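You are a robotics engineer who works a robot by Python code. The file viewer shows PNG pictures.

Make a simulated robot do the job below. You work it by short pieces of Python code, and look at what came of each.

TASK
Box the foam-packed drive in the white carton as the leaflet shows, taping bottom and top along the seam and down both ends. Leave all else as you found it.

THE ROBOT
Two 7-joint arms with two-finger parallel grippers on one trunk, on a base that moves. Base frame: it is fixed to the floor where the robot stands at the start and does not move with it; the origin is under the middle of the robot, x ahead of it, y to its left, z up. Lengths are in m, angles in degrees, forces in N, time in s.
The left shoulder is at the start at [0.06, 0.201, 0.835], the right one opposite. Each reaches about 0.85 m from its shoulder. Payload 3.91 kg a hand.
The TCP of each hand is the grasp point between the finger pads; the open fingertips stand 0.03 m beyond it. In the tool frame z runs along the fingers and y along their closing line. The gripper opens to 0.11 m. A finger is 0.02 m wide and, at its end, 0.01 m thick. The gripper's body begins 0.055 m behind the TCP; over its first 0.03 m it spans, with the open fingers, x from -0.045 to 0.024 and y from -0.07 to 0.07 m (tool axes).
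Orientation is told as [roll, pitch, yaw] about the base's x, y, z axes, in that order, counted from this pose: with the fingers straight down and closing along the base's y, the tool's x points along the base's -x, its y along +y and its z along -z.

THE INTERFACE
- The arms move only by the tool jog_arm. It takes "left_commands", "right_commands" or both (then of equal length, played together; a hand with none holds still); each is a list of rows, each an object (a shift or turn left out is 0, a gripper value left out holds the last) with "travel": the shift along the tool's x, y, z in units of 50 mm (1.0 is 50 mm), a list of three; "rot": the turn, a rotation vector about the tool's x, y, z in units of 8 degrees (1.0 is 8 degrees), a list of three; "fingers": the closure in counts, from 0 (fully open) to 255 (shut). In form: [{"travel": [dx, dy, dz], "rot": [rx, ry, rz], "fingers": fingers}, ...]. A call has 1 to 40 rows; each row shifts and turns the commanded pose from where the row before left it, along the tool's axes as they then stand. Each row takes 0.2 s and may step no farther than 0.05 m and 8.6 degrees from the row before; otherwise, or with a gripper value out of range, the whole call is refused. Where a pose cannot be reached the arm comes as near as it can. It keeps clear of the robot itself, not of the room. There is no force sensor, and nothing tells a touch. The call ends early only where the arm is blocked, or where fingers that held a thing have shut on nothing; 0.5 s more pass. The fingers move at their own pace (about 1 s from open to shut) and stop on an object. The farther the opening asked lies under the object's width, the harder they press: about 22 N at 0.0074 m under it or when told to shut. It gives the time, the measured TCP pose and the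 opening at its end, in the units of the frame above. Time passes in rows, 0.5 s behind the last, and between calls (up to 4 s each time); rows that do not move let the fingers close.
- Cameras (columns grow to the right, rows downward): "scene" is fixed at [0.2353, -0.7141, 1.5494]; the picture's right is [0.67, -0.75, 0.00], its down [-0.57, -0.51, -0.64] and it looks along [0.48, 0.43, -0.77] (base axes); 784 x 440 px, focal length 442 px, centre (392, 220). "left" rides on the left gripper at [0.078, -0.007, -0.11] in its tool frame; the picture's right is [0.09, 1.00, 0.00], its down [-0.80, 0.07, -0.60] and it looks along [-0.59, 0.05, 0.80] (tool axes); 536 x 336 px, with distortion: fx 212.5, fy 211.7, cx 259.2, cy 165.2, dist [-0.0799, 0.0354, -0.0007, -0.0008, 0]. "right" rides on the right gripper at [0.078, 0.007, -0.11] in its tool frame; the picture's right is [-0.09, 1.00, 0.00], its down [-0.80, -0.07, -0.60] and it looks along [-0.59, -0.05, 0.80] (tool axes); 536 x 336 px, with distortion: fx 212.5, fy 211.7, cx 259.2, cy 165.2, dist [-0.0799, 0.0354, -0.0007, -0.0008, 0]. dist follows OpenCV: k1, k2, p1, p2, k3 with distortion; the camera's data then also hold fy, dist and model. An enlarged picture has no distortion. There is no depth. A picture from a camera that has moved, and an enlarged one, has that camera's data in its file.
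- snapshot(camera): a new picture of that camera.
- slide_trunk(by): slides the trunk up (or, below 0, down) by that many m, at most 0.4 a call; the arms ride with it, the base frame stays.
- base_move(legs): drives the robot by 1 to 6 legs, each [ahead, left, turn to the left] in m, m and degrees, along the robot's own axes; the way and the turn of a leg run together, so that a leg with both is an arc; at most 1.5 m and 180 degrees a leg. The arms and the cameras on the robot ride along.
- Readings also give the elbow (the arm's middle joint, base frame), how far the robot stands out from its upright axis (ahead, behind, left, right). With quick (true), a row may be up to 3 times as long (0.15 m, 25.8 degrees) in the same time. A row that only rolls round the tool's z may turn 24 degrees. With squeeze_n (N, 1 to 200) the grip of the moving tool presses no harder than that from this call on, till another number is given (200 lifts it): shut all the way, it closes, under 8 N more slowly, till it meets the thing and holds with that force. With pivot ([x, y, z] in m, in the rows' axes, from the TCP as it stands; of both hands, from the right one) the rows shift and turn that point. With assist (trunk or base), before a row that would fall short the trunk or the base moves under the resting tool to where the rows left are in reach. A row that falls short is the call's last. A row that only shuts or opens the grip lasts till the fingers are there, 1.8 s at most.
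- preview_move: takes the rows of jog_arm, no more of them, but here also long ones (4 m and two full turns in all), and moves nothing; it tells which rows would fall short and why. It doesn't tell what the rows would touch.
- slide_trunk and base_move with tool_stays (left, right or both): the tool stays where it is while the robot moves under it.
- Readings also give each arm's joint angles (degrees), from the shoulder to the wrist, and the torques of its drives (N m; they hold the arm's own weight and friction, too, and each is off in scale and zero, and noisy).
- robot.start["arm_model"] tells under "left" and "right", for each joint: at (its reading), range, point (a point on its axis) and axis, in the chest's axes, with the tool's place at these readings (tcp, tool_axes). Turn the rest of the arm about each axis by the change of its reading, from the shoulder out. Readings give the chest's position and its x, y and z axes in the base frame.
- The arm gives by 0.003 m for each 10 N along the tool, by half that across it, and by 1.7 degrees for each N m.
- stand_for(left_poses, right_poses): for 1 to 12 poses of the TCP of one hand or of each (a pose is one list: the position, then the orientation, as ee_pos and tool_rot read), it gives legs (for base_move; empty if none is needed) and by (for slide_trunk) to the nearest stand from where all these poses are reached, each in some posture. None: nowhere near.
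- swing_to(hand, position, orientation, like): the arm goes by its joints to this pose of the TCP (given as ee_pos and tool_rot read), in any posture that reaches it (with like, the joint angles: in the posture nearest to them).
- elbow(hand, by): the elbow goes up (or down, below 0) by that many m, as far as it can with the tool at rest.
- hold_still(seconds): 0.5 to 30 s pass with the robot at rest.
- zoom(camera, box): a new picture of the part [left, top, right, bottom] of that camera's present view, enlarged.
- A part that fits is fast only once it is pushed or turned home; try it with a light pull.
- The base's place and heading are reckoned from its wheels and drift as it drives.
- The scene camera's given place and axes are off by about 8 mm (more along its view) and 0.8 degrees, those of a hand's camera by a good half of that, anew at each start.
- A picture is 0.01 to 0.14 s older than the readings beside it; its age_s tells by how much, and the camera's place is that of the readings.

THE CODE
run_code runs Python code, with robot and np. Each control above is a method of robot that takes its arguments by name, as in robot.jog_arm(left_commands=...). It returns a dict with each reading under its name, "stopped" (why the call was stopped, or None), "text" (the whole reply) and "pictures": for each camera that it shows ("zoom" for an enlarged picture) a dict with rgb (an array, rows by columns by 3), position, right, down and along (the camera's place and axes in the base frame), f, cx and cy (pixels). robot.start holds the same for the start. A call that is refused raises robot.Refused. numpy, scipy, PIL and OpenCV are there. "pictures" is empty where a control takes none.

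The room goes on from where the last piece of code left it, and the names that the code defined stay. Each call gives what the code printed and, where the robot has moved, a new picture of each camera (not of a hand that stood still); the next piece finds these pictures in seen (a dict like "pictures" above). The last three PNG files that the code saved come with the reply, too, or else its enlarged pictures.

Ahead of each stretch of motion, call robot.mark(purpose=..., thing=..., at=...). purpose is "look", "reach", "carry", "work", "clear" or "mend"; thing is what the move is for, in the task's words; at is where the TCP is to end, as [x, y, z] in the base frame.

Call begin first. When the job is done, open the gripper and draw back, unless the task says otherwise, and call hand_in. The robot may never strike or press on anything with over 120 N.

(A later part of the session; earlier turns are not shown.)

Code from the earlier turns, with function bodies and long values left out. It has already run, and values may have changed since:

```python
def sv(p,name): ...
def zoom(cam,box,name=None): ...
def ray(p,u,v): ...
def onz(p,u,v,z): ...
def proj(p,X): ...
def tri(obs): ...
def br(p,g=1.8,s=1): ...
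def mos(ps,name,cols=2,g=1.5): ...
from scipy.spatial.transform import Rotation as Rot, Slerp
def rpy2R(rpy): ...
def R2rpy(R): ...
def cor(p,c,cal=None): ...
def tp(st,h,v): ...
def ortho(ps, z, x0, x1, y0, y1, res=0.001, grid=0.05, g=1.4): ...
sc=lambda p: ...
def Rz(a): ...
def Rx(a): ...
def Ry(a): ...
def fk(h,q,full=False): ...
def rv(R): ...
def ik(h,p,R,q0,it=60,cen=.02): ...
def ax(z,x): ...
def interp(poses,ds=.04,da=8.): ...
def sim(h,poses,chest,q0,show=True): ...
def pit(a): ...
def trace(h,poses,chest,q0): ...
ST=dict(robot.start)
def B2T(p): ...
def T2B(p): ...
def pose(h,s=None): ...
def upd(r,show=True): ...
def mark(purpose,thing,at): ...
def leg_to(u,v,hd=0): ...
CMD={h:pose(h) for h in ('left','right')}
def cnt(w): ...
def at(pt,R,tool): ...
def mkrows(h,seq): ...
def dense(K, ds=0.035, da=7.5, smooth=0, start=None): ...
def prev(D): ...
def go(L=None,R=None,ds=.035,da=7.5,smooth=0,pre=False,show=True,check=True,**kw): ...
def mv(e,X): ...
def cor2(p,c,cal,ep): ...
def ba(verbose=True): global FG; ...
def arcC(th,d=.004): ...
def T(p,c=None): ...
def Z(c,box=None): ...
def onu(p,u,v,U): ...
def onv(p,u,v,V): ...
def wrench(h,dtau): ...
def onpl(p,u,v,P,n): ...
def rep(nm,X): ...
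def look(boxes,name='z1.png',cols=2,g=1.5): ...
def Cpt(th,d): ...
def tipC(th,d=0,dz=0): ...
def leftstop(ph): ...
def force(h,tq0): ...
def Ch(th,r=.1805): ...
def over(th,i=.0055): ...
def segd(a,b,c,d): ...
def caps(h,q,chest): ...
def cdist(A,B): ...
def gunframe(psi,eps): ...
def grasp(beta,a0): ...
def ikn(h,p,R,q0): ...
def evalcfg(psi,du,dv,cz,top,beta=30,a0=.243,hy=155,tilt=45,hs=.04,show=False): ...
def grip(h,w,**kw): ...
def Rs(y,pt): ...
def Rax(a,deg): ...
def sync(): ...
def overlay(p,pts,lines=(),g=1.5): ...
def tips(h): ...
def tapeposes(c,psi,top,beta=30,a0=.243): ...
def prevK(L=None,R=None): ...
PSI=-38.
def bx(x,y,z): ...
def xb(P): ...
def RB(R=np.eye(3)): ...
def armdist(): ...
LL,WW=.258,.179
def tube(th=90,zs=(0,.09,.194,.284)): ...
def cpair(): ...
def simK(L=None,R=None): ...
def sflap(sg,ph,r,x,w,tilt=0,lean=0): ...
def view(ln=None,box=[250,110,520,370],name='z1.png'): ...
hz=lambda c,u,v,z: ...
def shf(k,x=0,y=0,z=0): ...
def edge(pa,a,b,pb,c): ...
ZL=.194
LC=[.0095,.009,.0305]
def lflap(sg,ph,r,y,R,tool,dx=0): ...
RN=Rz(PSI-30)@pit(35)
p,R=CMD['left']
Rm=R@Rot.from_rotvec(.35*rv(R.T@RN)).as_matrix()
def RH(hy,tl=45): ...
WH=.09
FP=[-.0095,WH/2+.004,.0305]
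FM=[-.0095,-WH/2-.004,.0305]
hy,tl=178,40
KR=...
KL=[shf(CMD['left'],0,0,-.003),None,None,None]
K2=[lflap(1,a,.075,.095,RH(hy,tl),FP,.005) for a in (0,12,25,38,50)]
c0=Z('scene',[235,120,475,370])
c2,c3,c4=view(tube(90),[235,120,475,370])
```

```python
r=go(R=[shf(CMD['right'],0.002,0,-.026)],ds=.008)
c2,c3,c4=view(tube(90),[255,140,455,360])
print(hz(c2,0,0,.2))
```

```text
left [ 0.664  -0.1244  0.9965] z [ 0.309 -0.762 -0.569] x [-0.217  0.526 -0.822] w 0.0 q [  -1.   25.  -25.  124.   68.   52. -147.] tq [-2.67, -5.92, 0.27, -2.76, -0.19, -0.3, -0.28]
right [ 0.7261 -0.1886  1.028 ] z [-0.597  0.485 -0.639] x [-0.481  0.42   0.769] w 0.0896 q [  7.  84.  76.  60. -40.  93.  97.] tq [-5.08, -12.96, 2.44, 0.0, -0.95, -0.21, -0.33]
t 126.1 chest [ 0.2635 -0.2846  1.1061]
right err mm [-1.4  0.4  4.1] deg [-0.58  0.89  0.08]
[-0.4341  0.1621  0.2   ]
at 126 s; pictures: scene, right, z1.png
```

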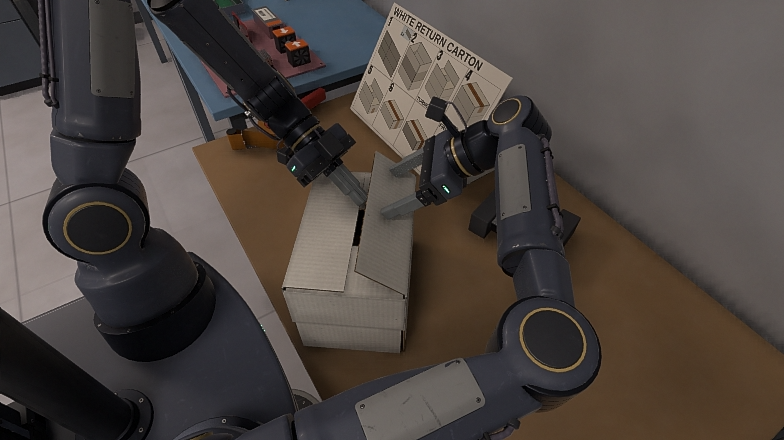

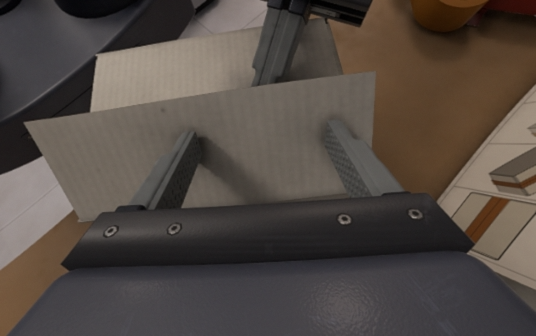

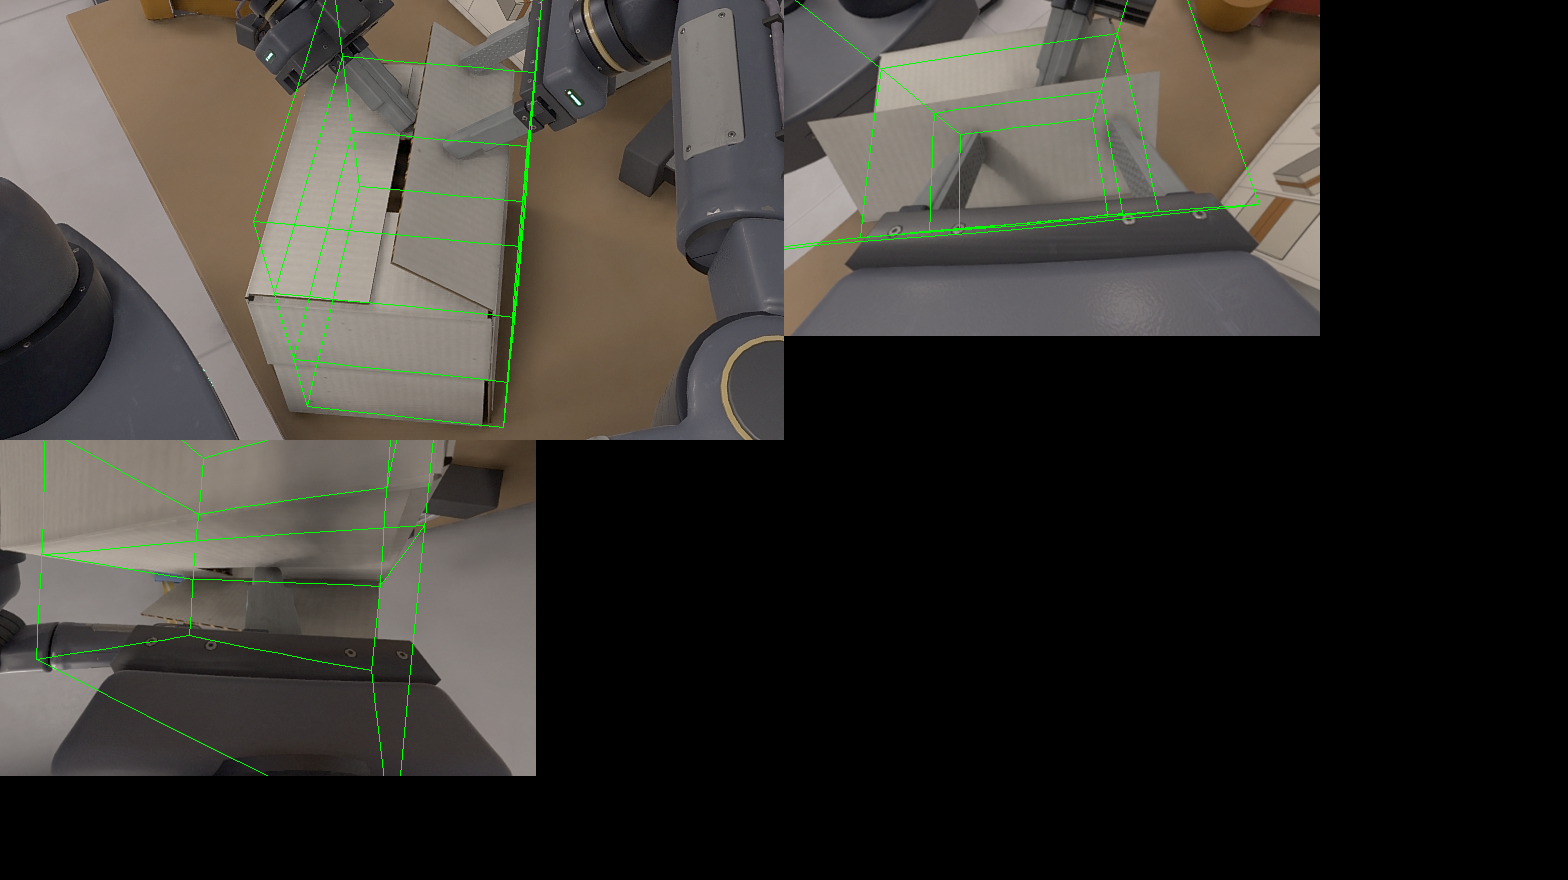

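```python
print(hz(c2,249,297,.195),hz(c2,493,312,.195),hz(c2,369,302,.197),hz(c2,413,65,.197))
p,R=pose('left');print(xb(p+R@LC))
r=go(L=[shf(CMD['left'],-.006,0,.003),shf(CMD['left'],-.028,0,.004)],ds=.008)
c2,c3,c4=view(None,[255,140,455,360])
```

```text
[-0.1069 -0.1348  0.195 ] [ 0.0735 -0.1269  0.195 ] [-0.0178 -0.1301  0.197 ] [-0.0223  0.1225  0.197 ]
[-0.0118  0.0553  0.1928]
left [ 0.6404 -0.1087  1.0018] z [ 0.308 -0.761 -0.571] x [-0.216  0.528 -0.821] w 0.0 q [   1.   22.  -27.  127.   65.   53. -148.] tq [-2.95, -7.16, 0.16, -3.68, 0.16, 0.3, -0.2]
right [ 0.7259 -0.1887  1.0278] z [-0.596  0.483 -0.641] x [-0.485  0.42   0.767] w 0.0898 q [  7.  84.  76.  60. -40.  93.  97.] tq [-6.78, -13.37, 3.4, -0.47, -0.28, -0.49, -0.29]
t 127.4 chest [ 0.2635 -0.2847  1.1061]
left err mm [-1.7 -1.1  1.3] deg [-0.23  0.03  0.09]
at 127 s; pictures: scene, left, z1.png
```

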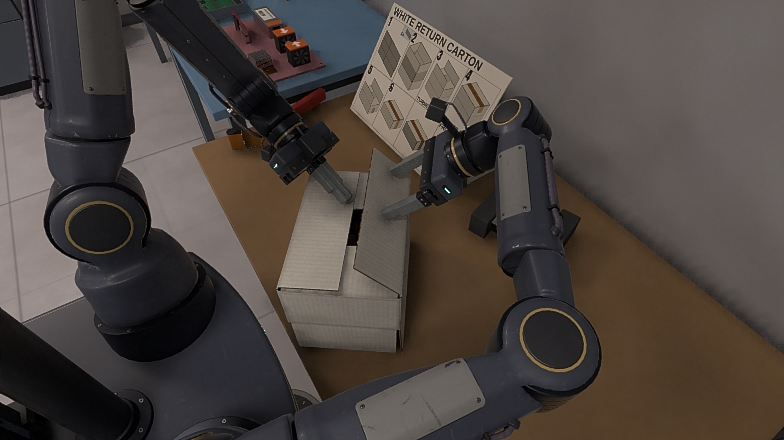

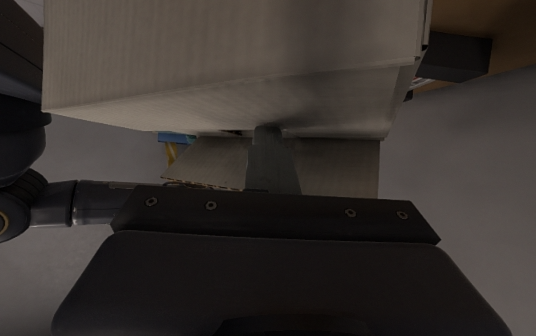

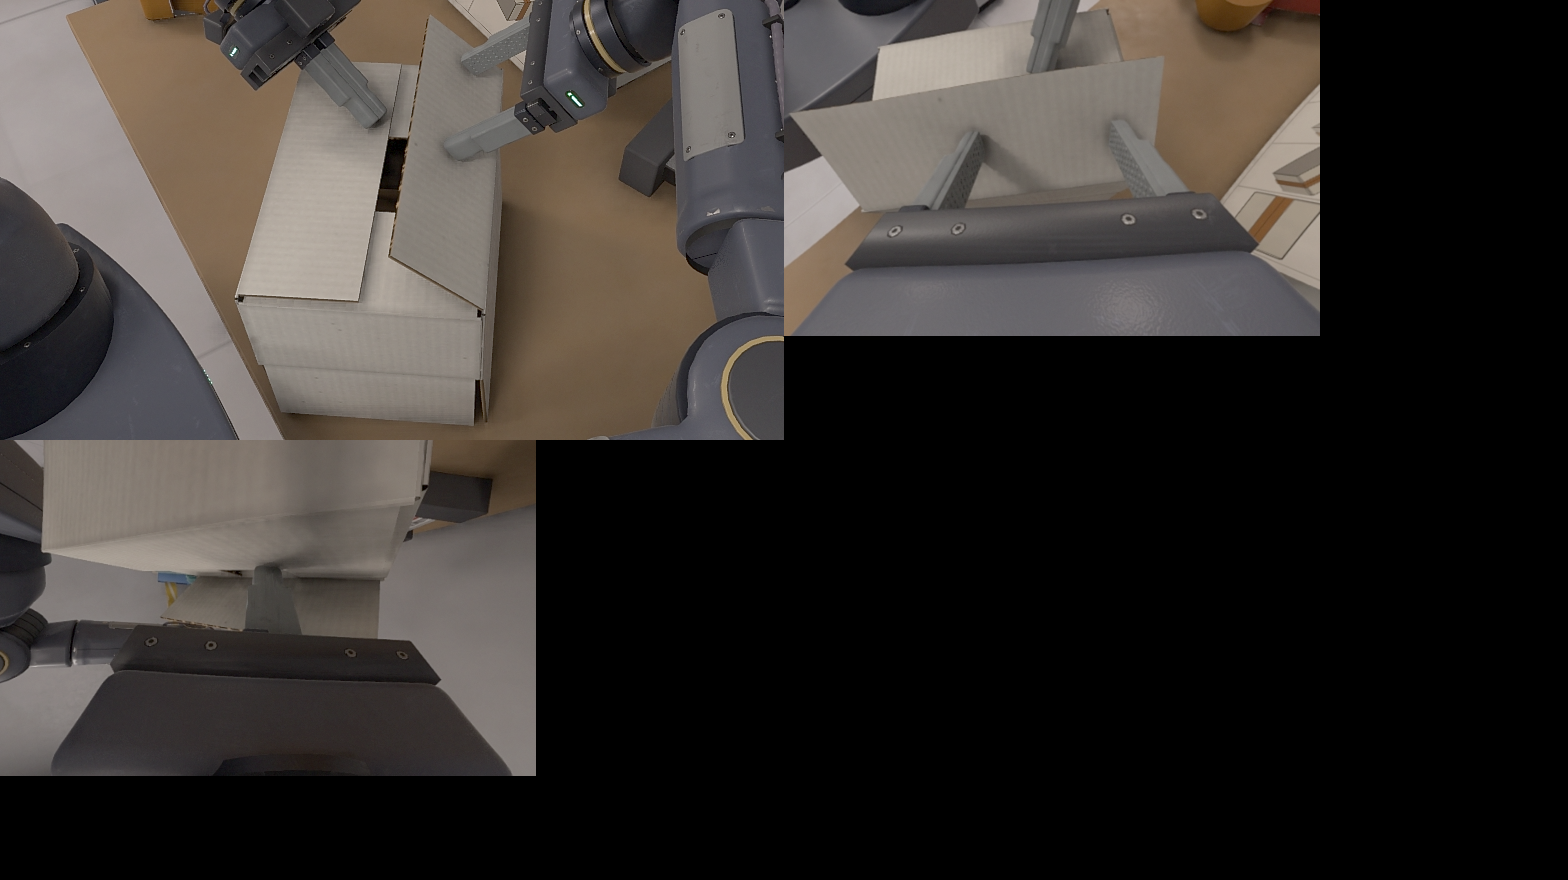

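```python
for nm,a,b in (('far free corner -Y',(389,257),(5,113)),('far free corner +Y',(428,14),(378,56)),('far hinge -Y',(484,311),(78,211)),('near hinge -Y',(240,295),(96,46)),('near hinge +Y',(304,62),(322,9))):
    X,e=tri([(c2,*a),(c3,*b)]);print(nm,xb(X),np.round(e,4))
print(hz(c2,358,300,.198),hz(c2,402,64,.198),hz(c2,486,421,0),hz(c2,281,411,.003))
p,R=pose('right');print(xb(p+R@FP),xb(p+R@FM));p,R=pose('left');print(xb(p+R@LC))
```

```text
far free corner -Y [ 0.0013 -0.1285  0.2556] [0.0013 0.0013]
far free corner +Y [-0.0074  0.1282  0.2525] [0.0016 0.0016]
far hinge -Y [ 0.0676 -0.1269  0.1951] [0.0008 0.0008]
near hinge -Y [-0.1154 -0.1324  0.1936] [0.001 0.001]
near hinge +Y [-0.1259  0.1238  0.1885] [0.0005 0.0005]
[-0.0259 -0.1299  0.198 ] [-0.0324  0.1215  0.198 ] [ 0.0736 -0.1243  0.    ] [-0.1113 -0.137   0.003 ]
[0.0393 0.0938 0.2217] [ 0.0362 -0.0042  0.2232]
[-0.0401  0.053   0.1981]
at 127 s; pictures: none, as the robot has not moved
```

```python
BC=bx(-.0285,-.002,0);PSI+=2
KR=[lflap(1,a,rr,.094,RH(176,40),FP,dx) for a,rr,dx in ((56,.036,.002),(68,.038,.004),(80,.040,.005),(91,.042,.006))]
KL=[shf(CMD['left'],dx,0,dz) for dx,dz in ((.001,-.002),(.002,-.003),(.003,-.004),(.003,-.004))]
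r=go(L=KL,R=KR,ds=.01)
def boxl(z0=.09,z1=.197):
    return tube(90,(z0,z1))+[(bx(0,-LL/2,z1),bx(0,LL/2,z1))]
c2,c3,c4=view(boxl(),[255,140,455,360])
```

```text
left [ 0.6447 -0.1103  0.9972] z [ 0.308 -0.763 -0.568] x [-0.215  0.526 -0.823] w 0.0 q [   0.   23.  -27.  127.   66.   54. -149.] tq [-1.59, -4.86, -0.33, -3.21, -0.05, -0.82, -0.25]
right [ 0.7107 -0.1791  1.0091] z [-0.597  0.488 -0.637] x [-0.484  0.414  0.771] w 0.0898 q [  8.  86.  76.  64. -42.  90.  98.] tq [-5.16, -9.57, -0.63, 0.87, -1.79, 0.25, -0.32]
t 128.5 chest [ 0.2631 -0.2848  1.1065]
left err mm [ 0.2 -0.9  0.7] deg [-0.41 -0.04  0.09]
right err mm [-0.8 -1.   7.5] deg [-0.23  0.72  0.22]
at 129 s; pictures: scene, right, left, z1.png
```

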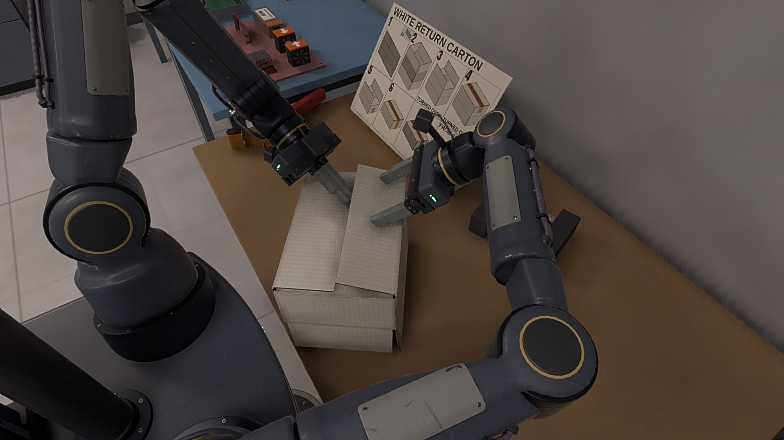

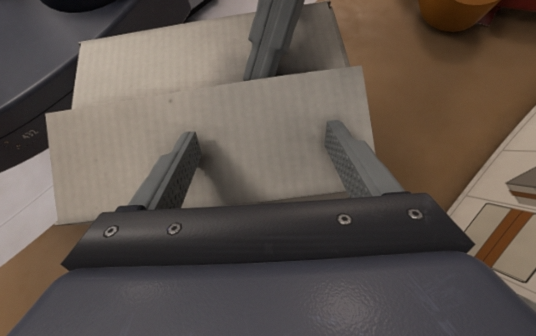

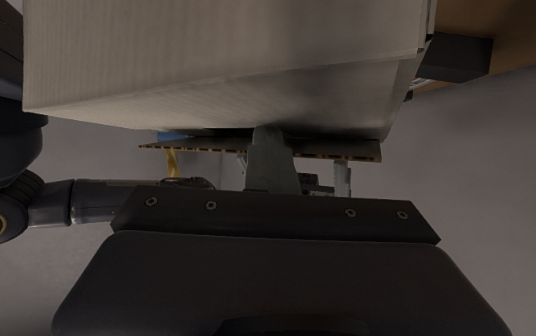

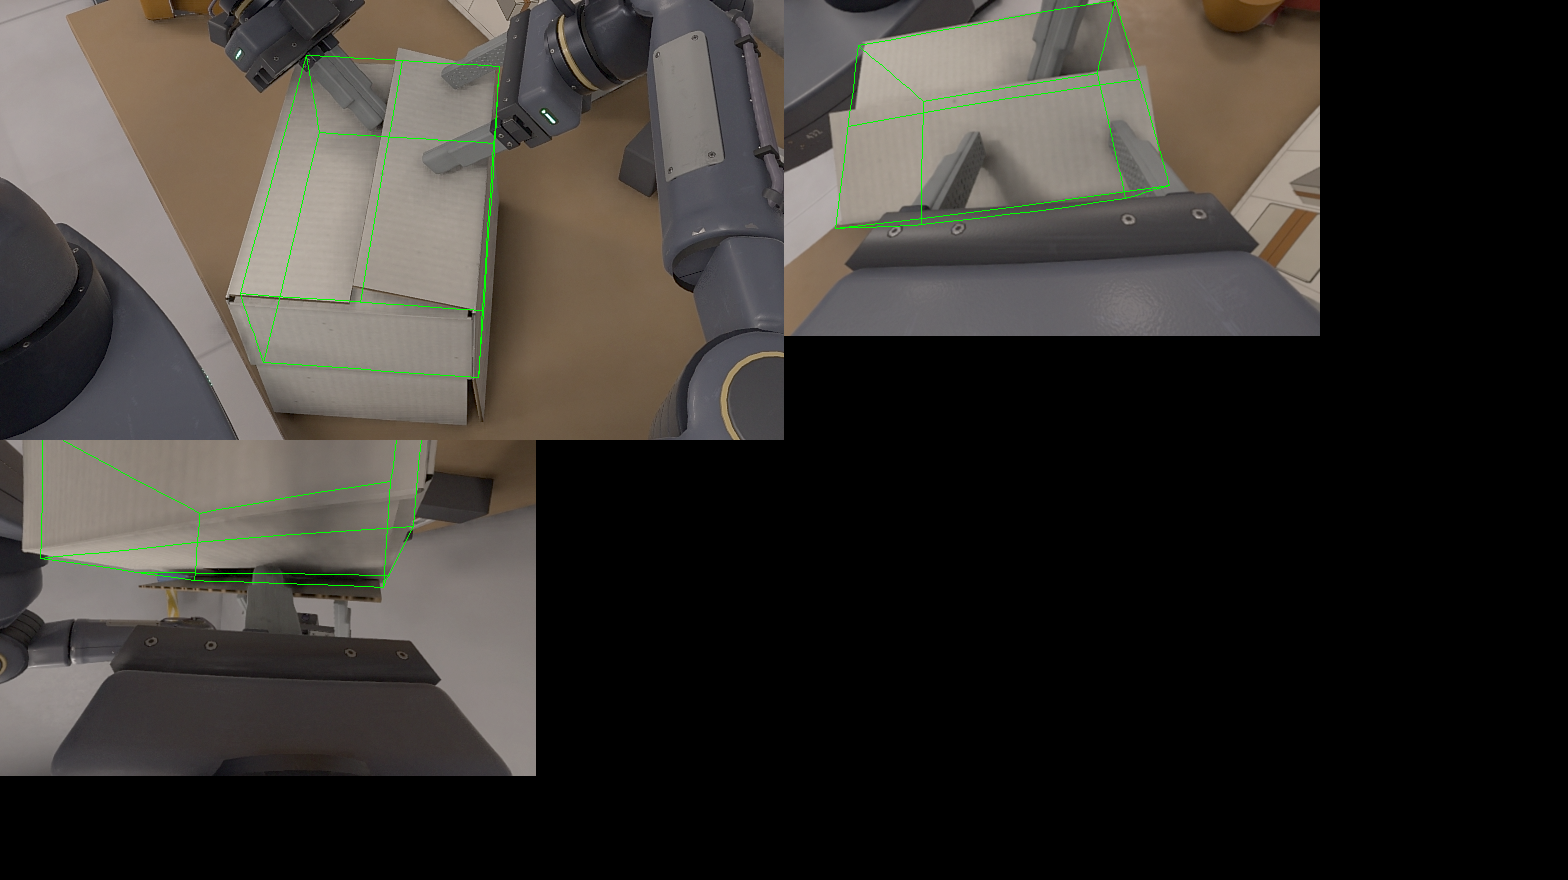

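```python
r=go(L=[shf(CMD['left'],-.006,0,.002),shf(CMD['left'],-.036,0,.001)],ds=.01,show=False)
r=go(R=[shf(CMD['right'],-.008,0,-.001),shf(CMD['right'],-.022,0,-.002)],ds=.008)
c2,c3,c4=view(boxl(),[255,140,455,360])
```

```text
left err mm [0.3 0.3 0.8] deg [-0.39 -0.1   0.07]
left [ 0.6156 -0.0879  0.9983] z [ 0.307 -0.764 -0.568] x [-0.214  0.526 -0.823] w 0.0 q [   4.   20.  -30.  130.   62.   56. -152.] tq [-1.88, -4.81, -0.15, -3.18, -0.07, -0.53, -0.22]
right [ 0.6925 -0.1637  1.0003] z [-0.591  0.491 -0.64 ] x [-0.491  0.41   0.768] w 0.0897 q [  8.  87.  75.  68. -42.  85. 100.] tq [-6.45, -13.48, 4.1, 0.15, 0.09, -0.04, 0.06]
t 131.1 chest [ 0.2634 -0.2846  1.1062]
right err mm [-1.3  1.4  0.7] deg [0.08 0.19 0.23]
at 131 s; pictures: scene, right, left, z1.png
```

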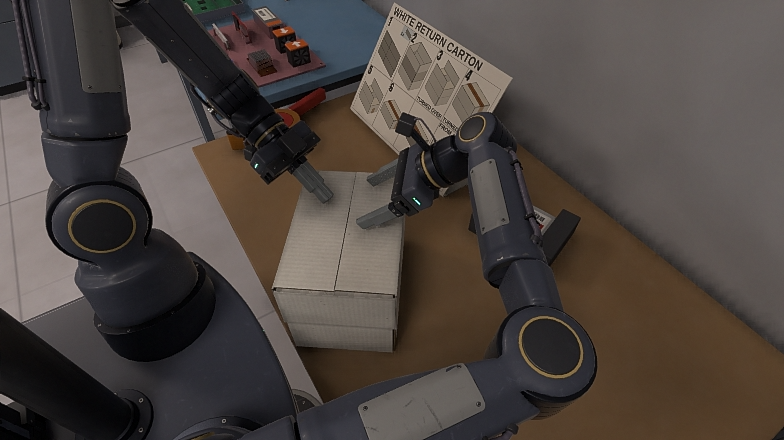

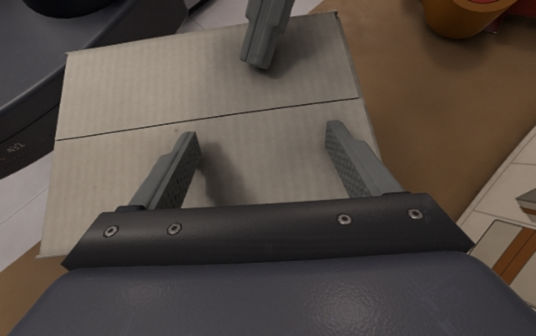

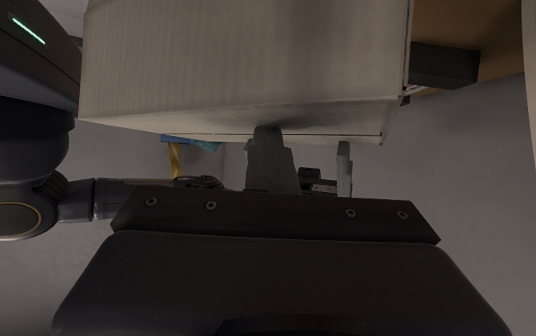

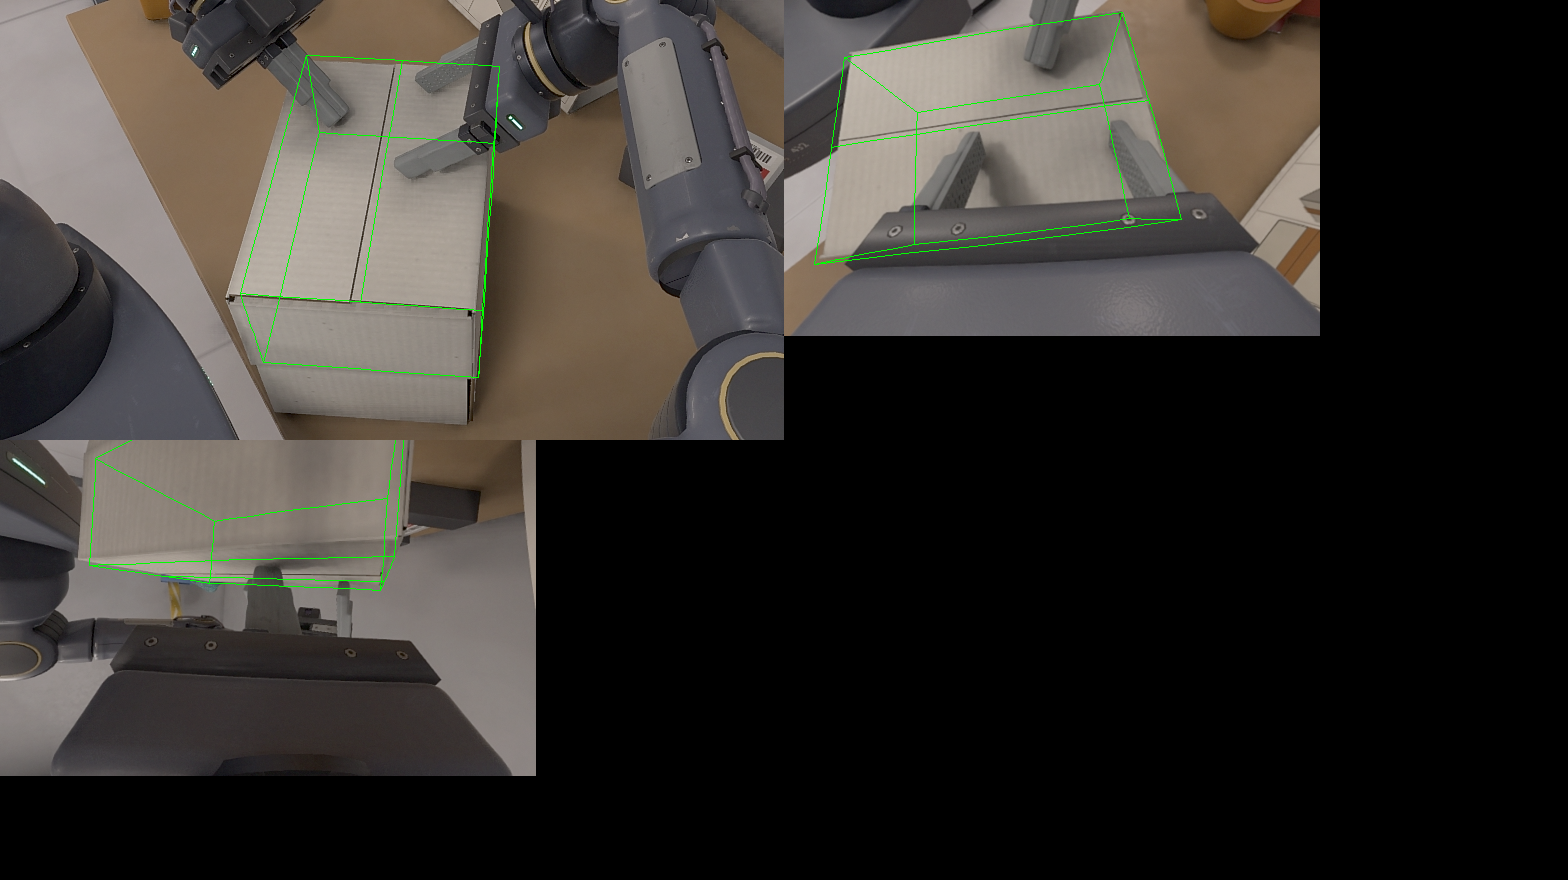

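```python
a=hz(c2,351,300,.196);b=hz(c2,395,65,.196);print(a,b,hz(c3,56,140,.196),hz(c3,359,98,.196))
BC=bx((a[0]+b[0])/2,0,0)
def hold(x,hy,dz=0,y=.094,top=.197): return at(bx(x,y,top+dz),RH(hy,40),FP)
KR=[hold(.036,170,0),hold(.033,161,0),hold(.03,152,0),hold(.03,152,-.004)]
simK(R=KR)
r=go(R=KR,da=5)
c2,c3,c4=view(boxl(),[255,140,455,360])
```

```text
[-0.0074 -0.1272  0.196 ] [-0.0061  0.1238  0.196 ] [-0.006  -0.1237  0.196 ] [-0.0035  0.1257  0.196 ]
dist [0.039 0.028 0.018 0.018] {'left': array([   4.,   20.,  -30.,  130.,   62.,   56., -152.]), 'right': array([ 16.,  81.,  72.,  90., -48.,  57., 125.])}
left [ 0.6158 -0.0881  0.9984] z [ 0.307 -0.764 -0.568] x [-0.214  0.526 -0.823] w 0.0 q [   4.   20.  -30.  130.   62.   56. -152.] tq [-1.83, -4.85, -0.22, -2.77, -0.18, -0.49, -0.21]
right [ 0.6681 -0.1477  0.999 ] z [-0.337  0.694 -0.636] x [-0.281  0.57   0.772] w 0.0897 q [ 16.  81.  72.  91. -49.  57. 126.] tq [-4.76, -11.98, 3.79, -0.55, -0.13, 0.26, 0.02]
t 133.0 chest [ 0.2622 -0.2844  1.106 ]
right err mm [-0.8  0.9  0.6] deg [0.53 0.05 0.02]
at 133 s; pictures: scene, right, z1.png
```

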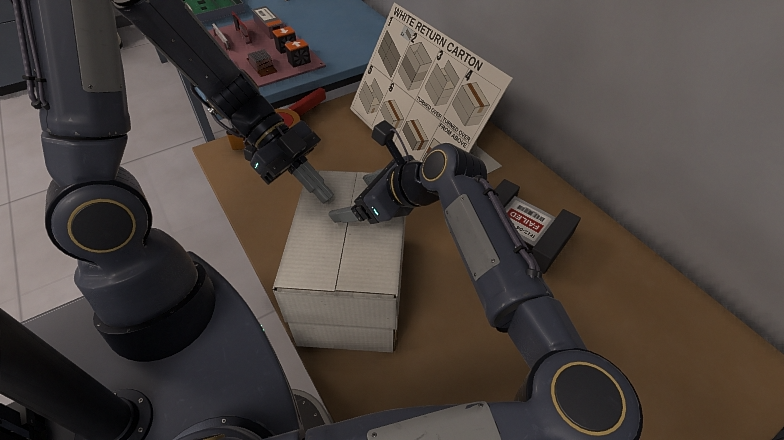

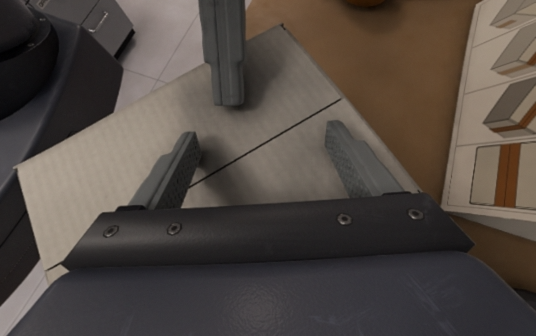

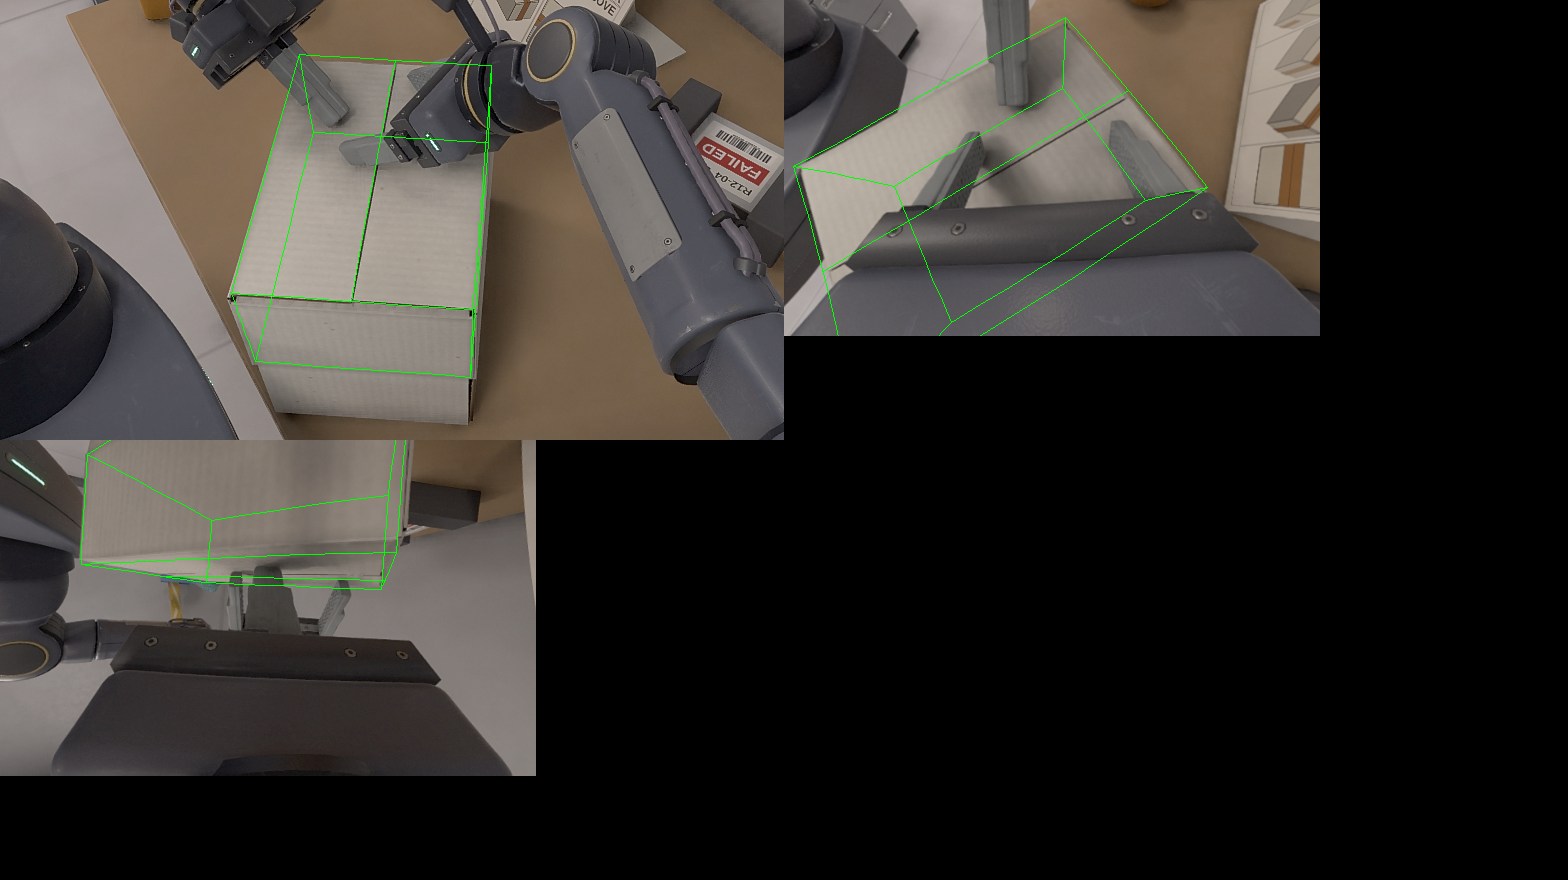

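```python
print(BC,PSI)
def gflat(az): return np.stack([Rz(az)@[0,-1,0],Rz(az)@[1,0,0],[0,0,1.]],1)
ZG=.807
GO=np.array([.567,.357,ZG]);GM=gflat(16.5)
gpV=np.array([.021,.197,.008]);gRV=ax([0,np.sin(np.radians(22)),-np.cos(np.radians(22))],[0,-1,0])
kg=(GO+GM@gpV,GM@gRV)
p,R=CMD['left']
KL=[(p-.02*R[:,2]+[0,0,.015],R),([.6,.08,1.04],Rz(-45)@pit(50),.06),(kg[0]-.09*kg[1][:,2],kg[1])]
GM2=gflat(130);GO2=np.array([.76,.045,ZG]);k2=(GO2+GM2@gpV,GM2@gRV);gp,gR=grasp(30,.243);k3=(GO2+GM2@gp,GM2@gR)
print(prevK(KL+[kg,k2,(k2[0]+[0,0,.08],k2[1])]))
print(prevK(KL[:2]+[k3,(k3[0]+[0,0,.2],k3[1])]+tapeposes(BC,PSI,.975)))
mark('reach','tape gun',kg[0])
r=go(L=KL,smooth=1,ds=[.015,.04,.04])
c1,c2,c3=look([('left',None),('scene',[205,45,375,165]),('scene',[255,140,455,360])])
```

```text
[ 0.6258 -0.1701  0.7785] -36.0
every row is in reach
every row is in reach
left [0.7319 0.3837 0.8967] z [ 0.364  0.102 -0.926] x [-0.887 -0.267 -0.378] w 0.0595 q [ 27.  56. -53.  62.  60.  50. -68.] tq [-4.81, -18.18, -3.32, -6.46, 0.25, -0.11, -0.18]
right [ 0.6685 -0.1469  1.0003] z [-0.337  0.693 -0.637] x [-0.28   0.573  0.771] w 0.0897 q [ 16.  81.  73.  91. -49.  57. 126.] tq [-5.02, -11.97, 3.4, -0.73, -0.39, 0.33, 0.0]
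t 137.2 chest [ 0.2626 -0.2838  1.1053]
left err mm [ 2.3  0.5 -1.7] deg [-0.3 -0.3  0.1]
at 137 s; pictures: scene, left, z1.png
```

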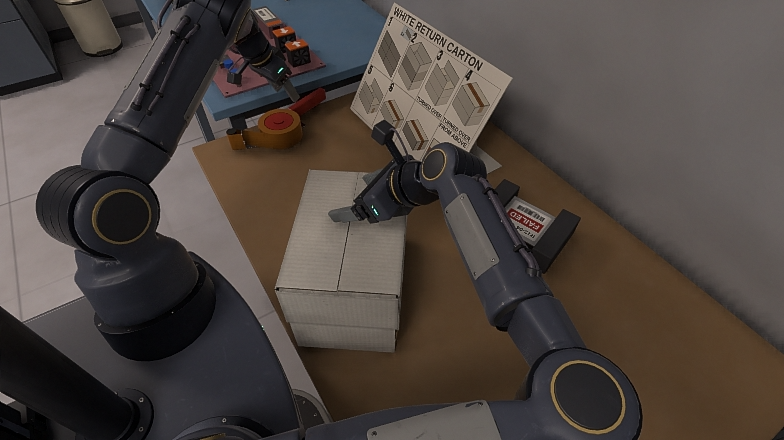

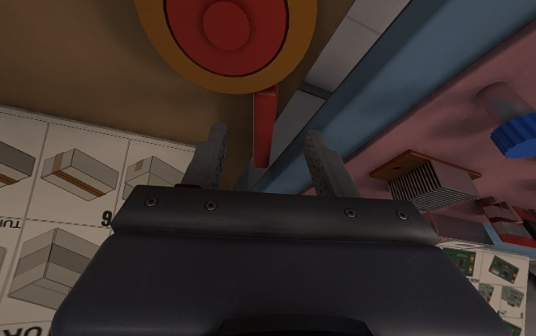

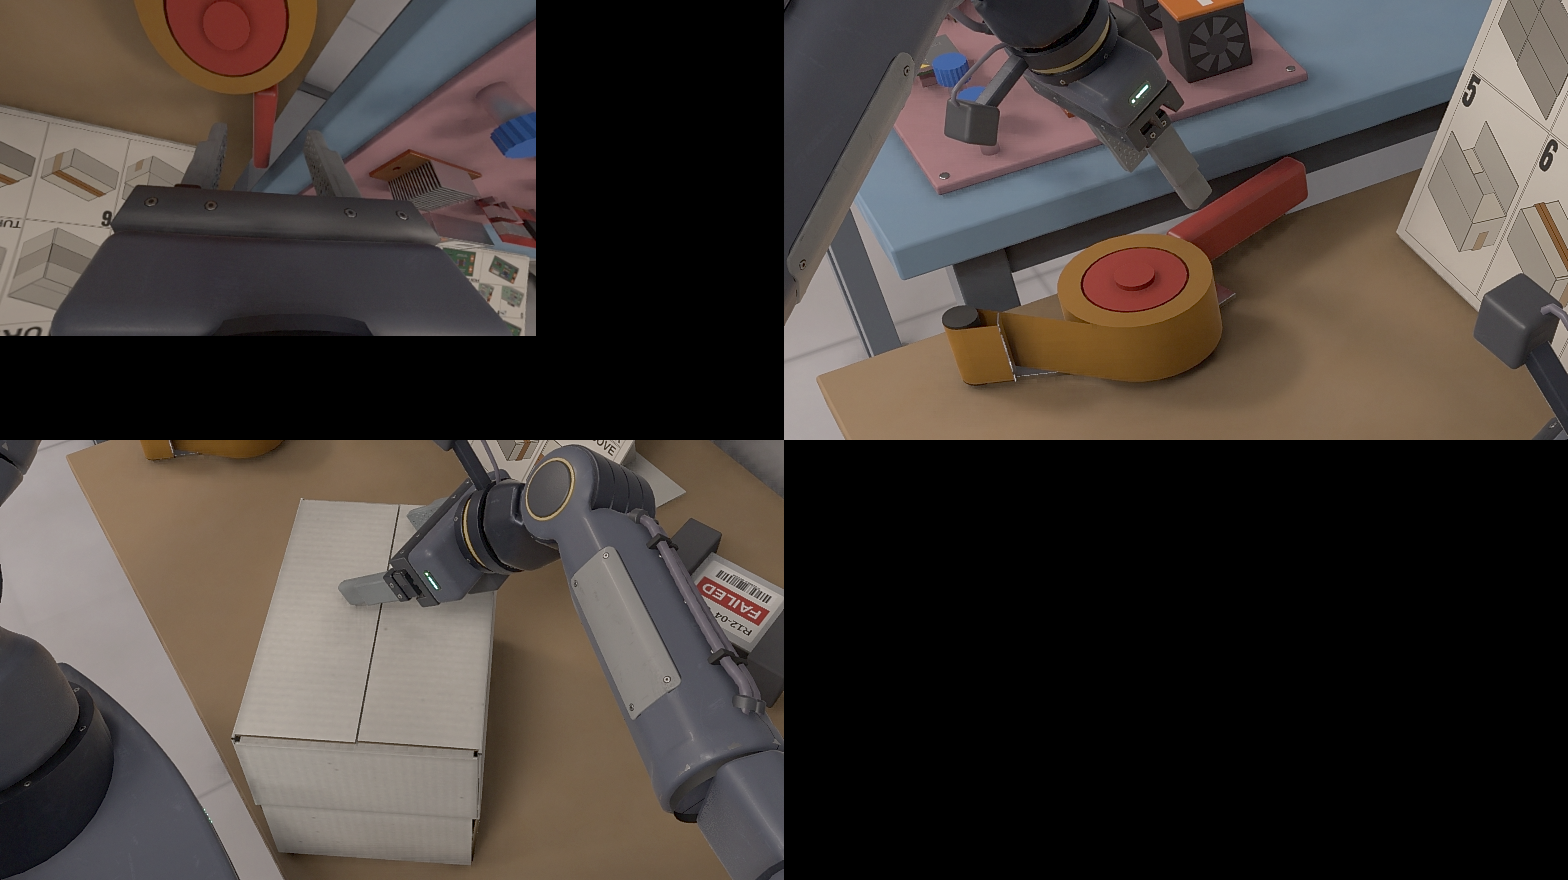

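```python
def gunl(O,M):
    ln=[];W=lambda b,a,c:O+M@[b,a,c]
    for (cb,ca_,rr,hc,n) in ((0,0,.0125,.027,10),(.0553,.1077,.0535,.024,20)):
        t=np.linspace(0,2*np.pi,n+1)
        for c in (-hc,hc): ln+=[(W(cb+rr*np.cos(a),ca_+rr*np.sin(a),c),W(cb+rr*np.cos(b),ca_+rr*np.sin(b),c)) for a,b in zip(t[:-1],t[1:])]
    for c in (-.016,.016):
        q=[(.0115,.165),(.0305,.165),(.0305,.293),(.0115,.293)];ln+=[(W(*q[i],c),W(*q[(i+1)%4],c)) for i in range(4)]
    return ln+[(W(.0248,.012,-.026),W(.0248,.012,.026))]
c1=Z('left',[130,0,400,180]);mos([overlay(c1,[],gunl(GO,GM)),overlay(c2,[],gunl(GO,GM))],'z2.png')
r=go(L=[kg+(.045,)],ds=.02);tq0=np.array(ST['left_joint torques'])
grip('left',0,squeeze_n=200)
mark('carry','tape gun',k2[0])
r=go(L=[(kg[0]+[0,-.005,.03],kg[1])],ds=.012)
c1,c2=look([('left',None),('scene',[205,45,375,165])]);p,R=pose('left');M_=R@gRV.T
mos([overlay(c,[],gunl(p-M_@gpV,M_)) for c in (c1,c2)],'z1.png')
```

```text
left [0.7641 0.3926 0.8124] z [ 0.362  0.102 -0.927] x [-0.887 -0.267 -0.376] w 0.0448 q [ 34.  68. -49.  48.  61.  48. -64.] tq [-5.16, -19.86, -2.83, -5.59, 0.35, -0.34, -0.29]
right [ 0.6686 -0.1469  1.0003] z [-0.337  0.693 -0.637] x [-0.28   0.573  0.771] w 0.0897 q [ 16.  81.  73.  91. -49.  57. 126.] tq [-5.03, -11.81, 3.31, -0.35, -0.33, 0.43, -0.02]
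t 138.7 chest [ 0.2628 -0.2837  1.1053]
left err mm [ 2.2 -0.2 -2.6] deg [-0.33 -0.2   0.1 ]
left width 0.0219
left [0.7644 0.3876 0.8424] z [ 0.361  0.11  -0.926] x [-0.887 -0.265 -0.378] w 0.0219 q [ 30.  65. -52.  52.  62.  48. -64.] tq [-5.45, -20.96, -3.13, -7.03, 0.47, -0.22, -0.17]
right [ 0.6687 -0.1468  1.0003] z [-0.338  0.692 -0.637] x [-0.28   0.573  0.771] w 0.0897 q [ 16.  81.  72.  91. -49.  57. 126.] tq [-4.92, -11.99, 3.17, -0.38, -0.35, 0.37, 0.01]
t 140.6 chest [ 0.2629 -0.2835  1.1058]
left err mm [ 2.5 -0.2 -2.6] deg [ 0.15 -0.17  0.19]
at 141 s; pictures: scene, left, z2.png, z1.png
```

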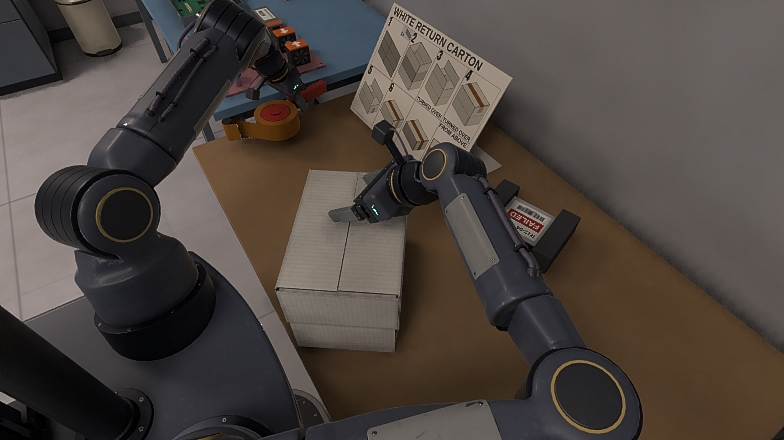

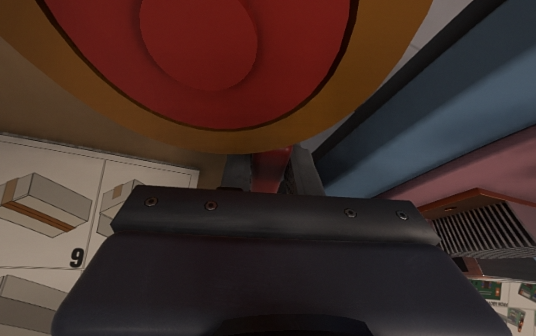

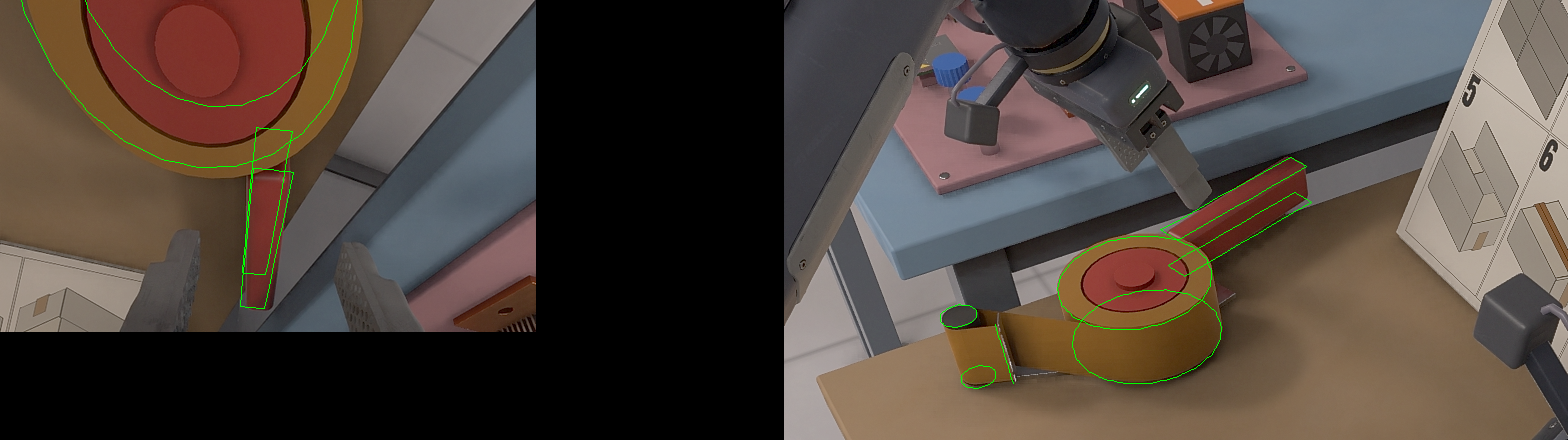

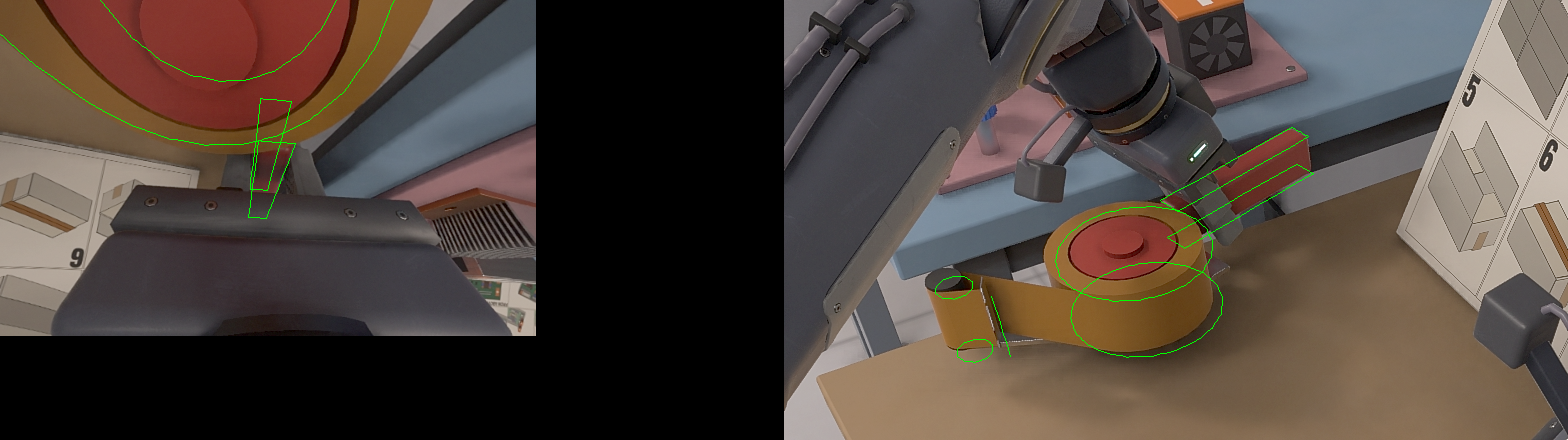

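```python
K=[]
for f in (.25,.5,.75,1):
    M_=gflat(16.5+f*113.5);K.append((kg[0]+(k2[0]-kg[0])*f+[0,0,.03-.012*f],M_@gRV))
K.append((k2[0]+[0,0,-.003],k2[1]))
r=go(L=K,ds=[.035]*4+[.008],da=8.3)
grip('left',.055)
mark('reach','tape gun',k3[0])
gpm,gRm=grasp(65,.225)
K=[(GO2+GM2@(gpm+[0,0,.022]),GM2@gRm),(k3[0]-.035*k3[1][:,2]+[0,0,.008],k3[1])]
r=go(L=K,da=8.3)
c1,c2=look([('left',[130,0,400,200]),('scene',[225,105,405,205])])
mos([overlay(c,[],gunl(GO2,GM2)) for c in (c1,c2)],'z1.png')
```

```text
left [0.6492 0.2086 0.8132] z [-0.24   0.285 -0.928] x [ 0.598 -0.709 -0.373] w 0.0219 q [ -8.  81. -77.  91.  54.  46.  66.] tq [-6.27, -13.44, -4.38, -2.72, 0.35, -0.03, -0.16]
right [ 0.6684 -0.1478  1.0003] z [-0.337  0.693 -0.637] x [-0.28   0.573  0.771] w 0.0897 q [ 16.  81.  72.  91. -49.  57. 126.] tq [-5.1, -12.38, 3.3, -0.85, -0.39, 0.6, 0.02]
t 144.9 chest [ 0.2634 -0.2857  1.106 ]
left err mm [-0.3 -0.8  1.2] deg [-0.08 -0.06  0.15]
left width 0.0541
left [0.6033 0.2678 0.8304] z [ 0.557 -0.665 -0.498] x [ 0.32  -0.382  0.867] w 0.0548 q [ 52.  64. -39.  67.  72.  96.  23.] tq [-2.62, -18.58, -1.84, -4.02, 0.4, 0.98, -0.24]
right [ 0.668  -0.1485  1.0004] z [-0.336  0.694 -0.637] x [-0.279  0.573  0.771] w 0.0897 q [ 16.  81.  73.  91. -49.  57. 126.] tq [-4.66, -11.66, 3.21, -0.79, -0.35, 0.42, -0.07]
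t 148.4 chest [ 0.2627 -0.2847  1.1049]
left err mm [ 2.9 -0.1 -2.1] deg [-0.08 -0.06 -0.05]
at 148 s; pictures: scene, left, z1.png
```

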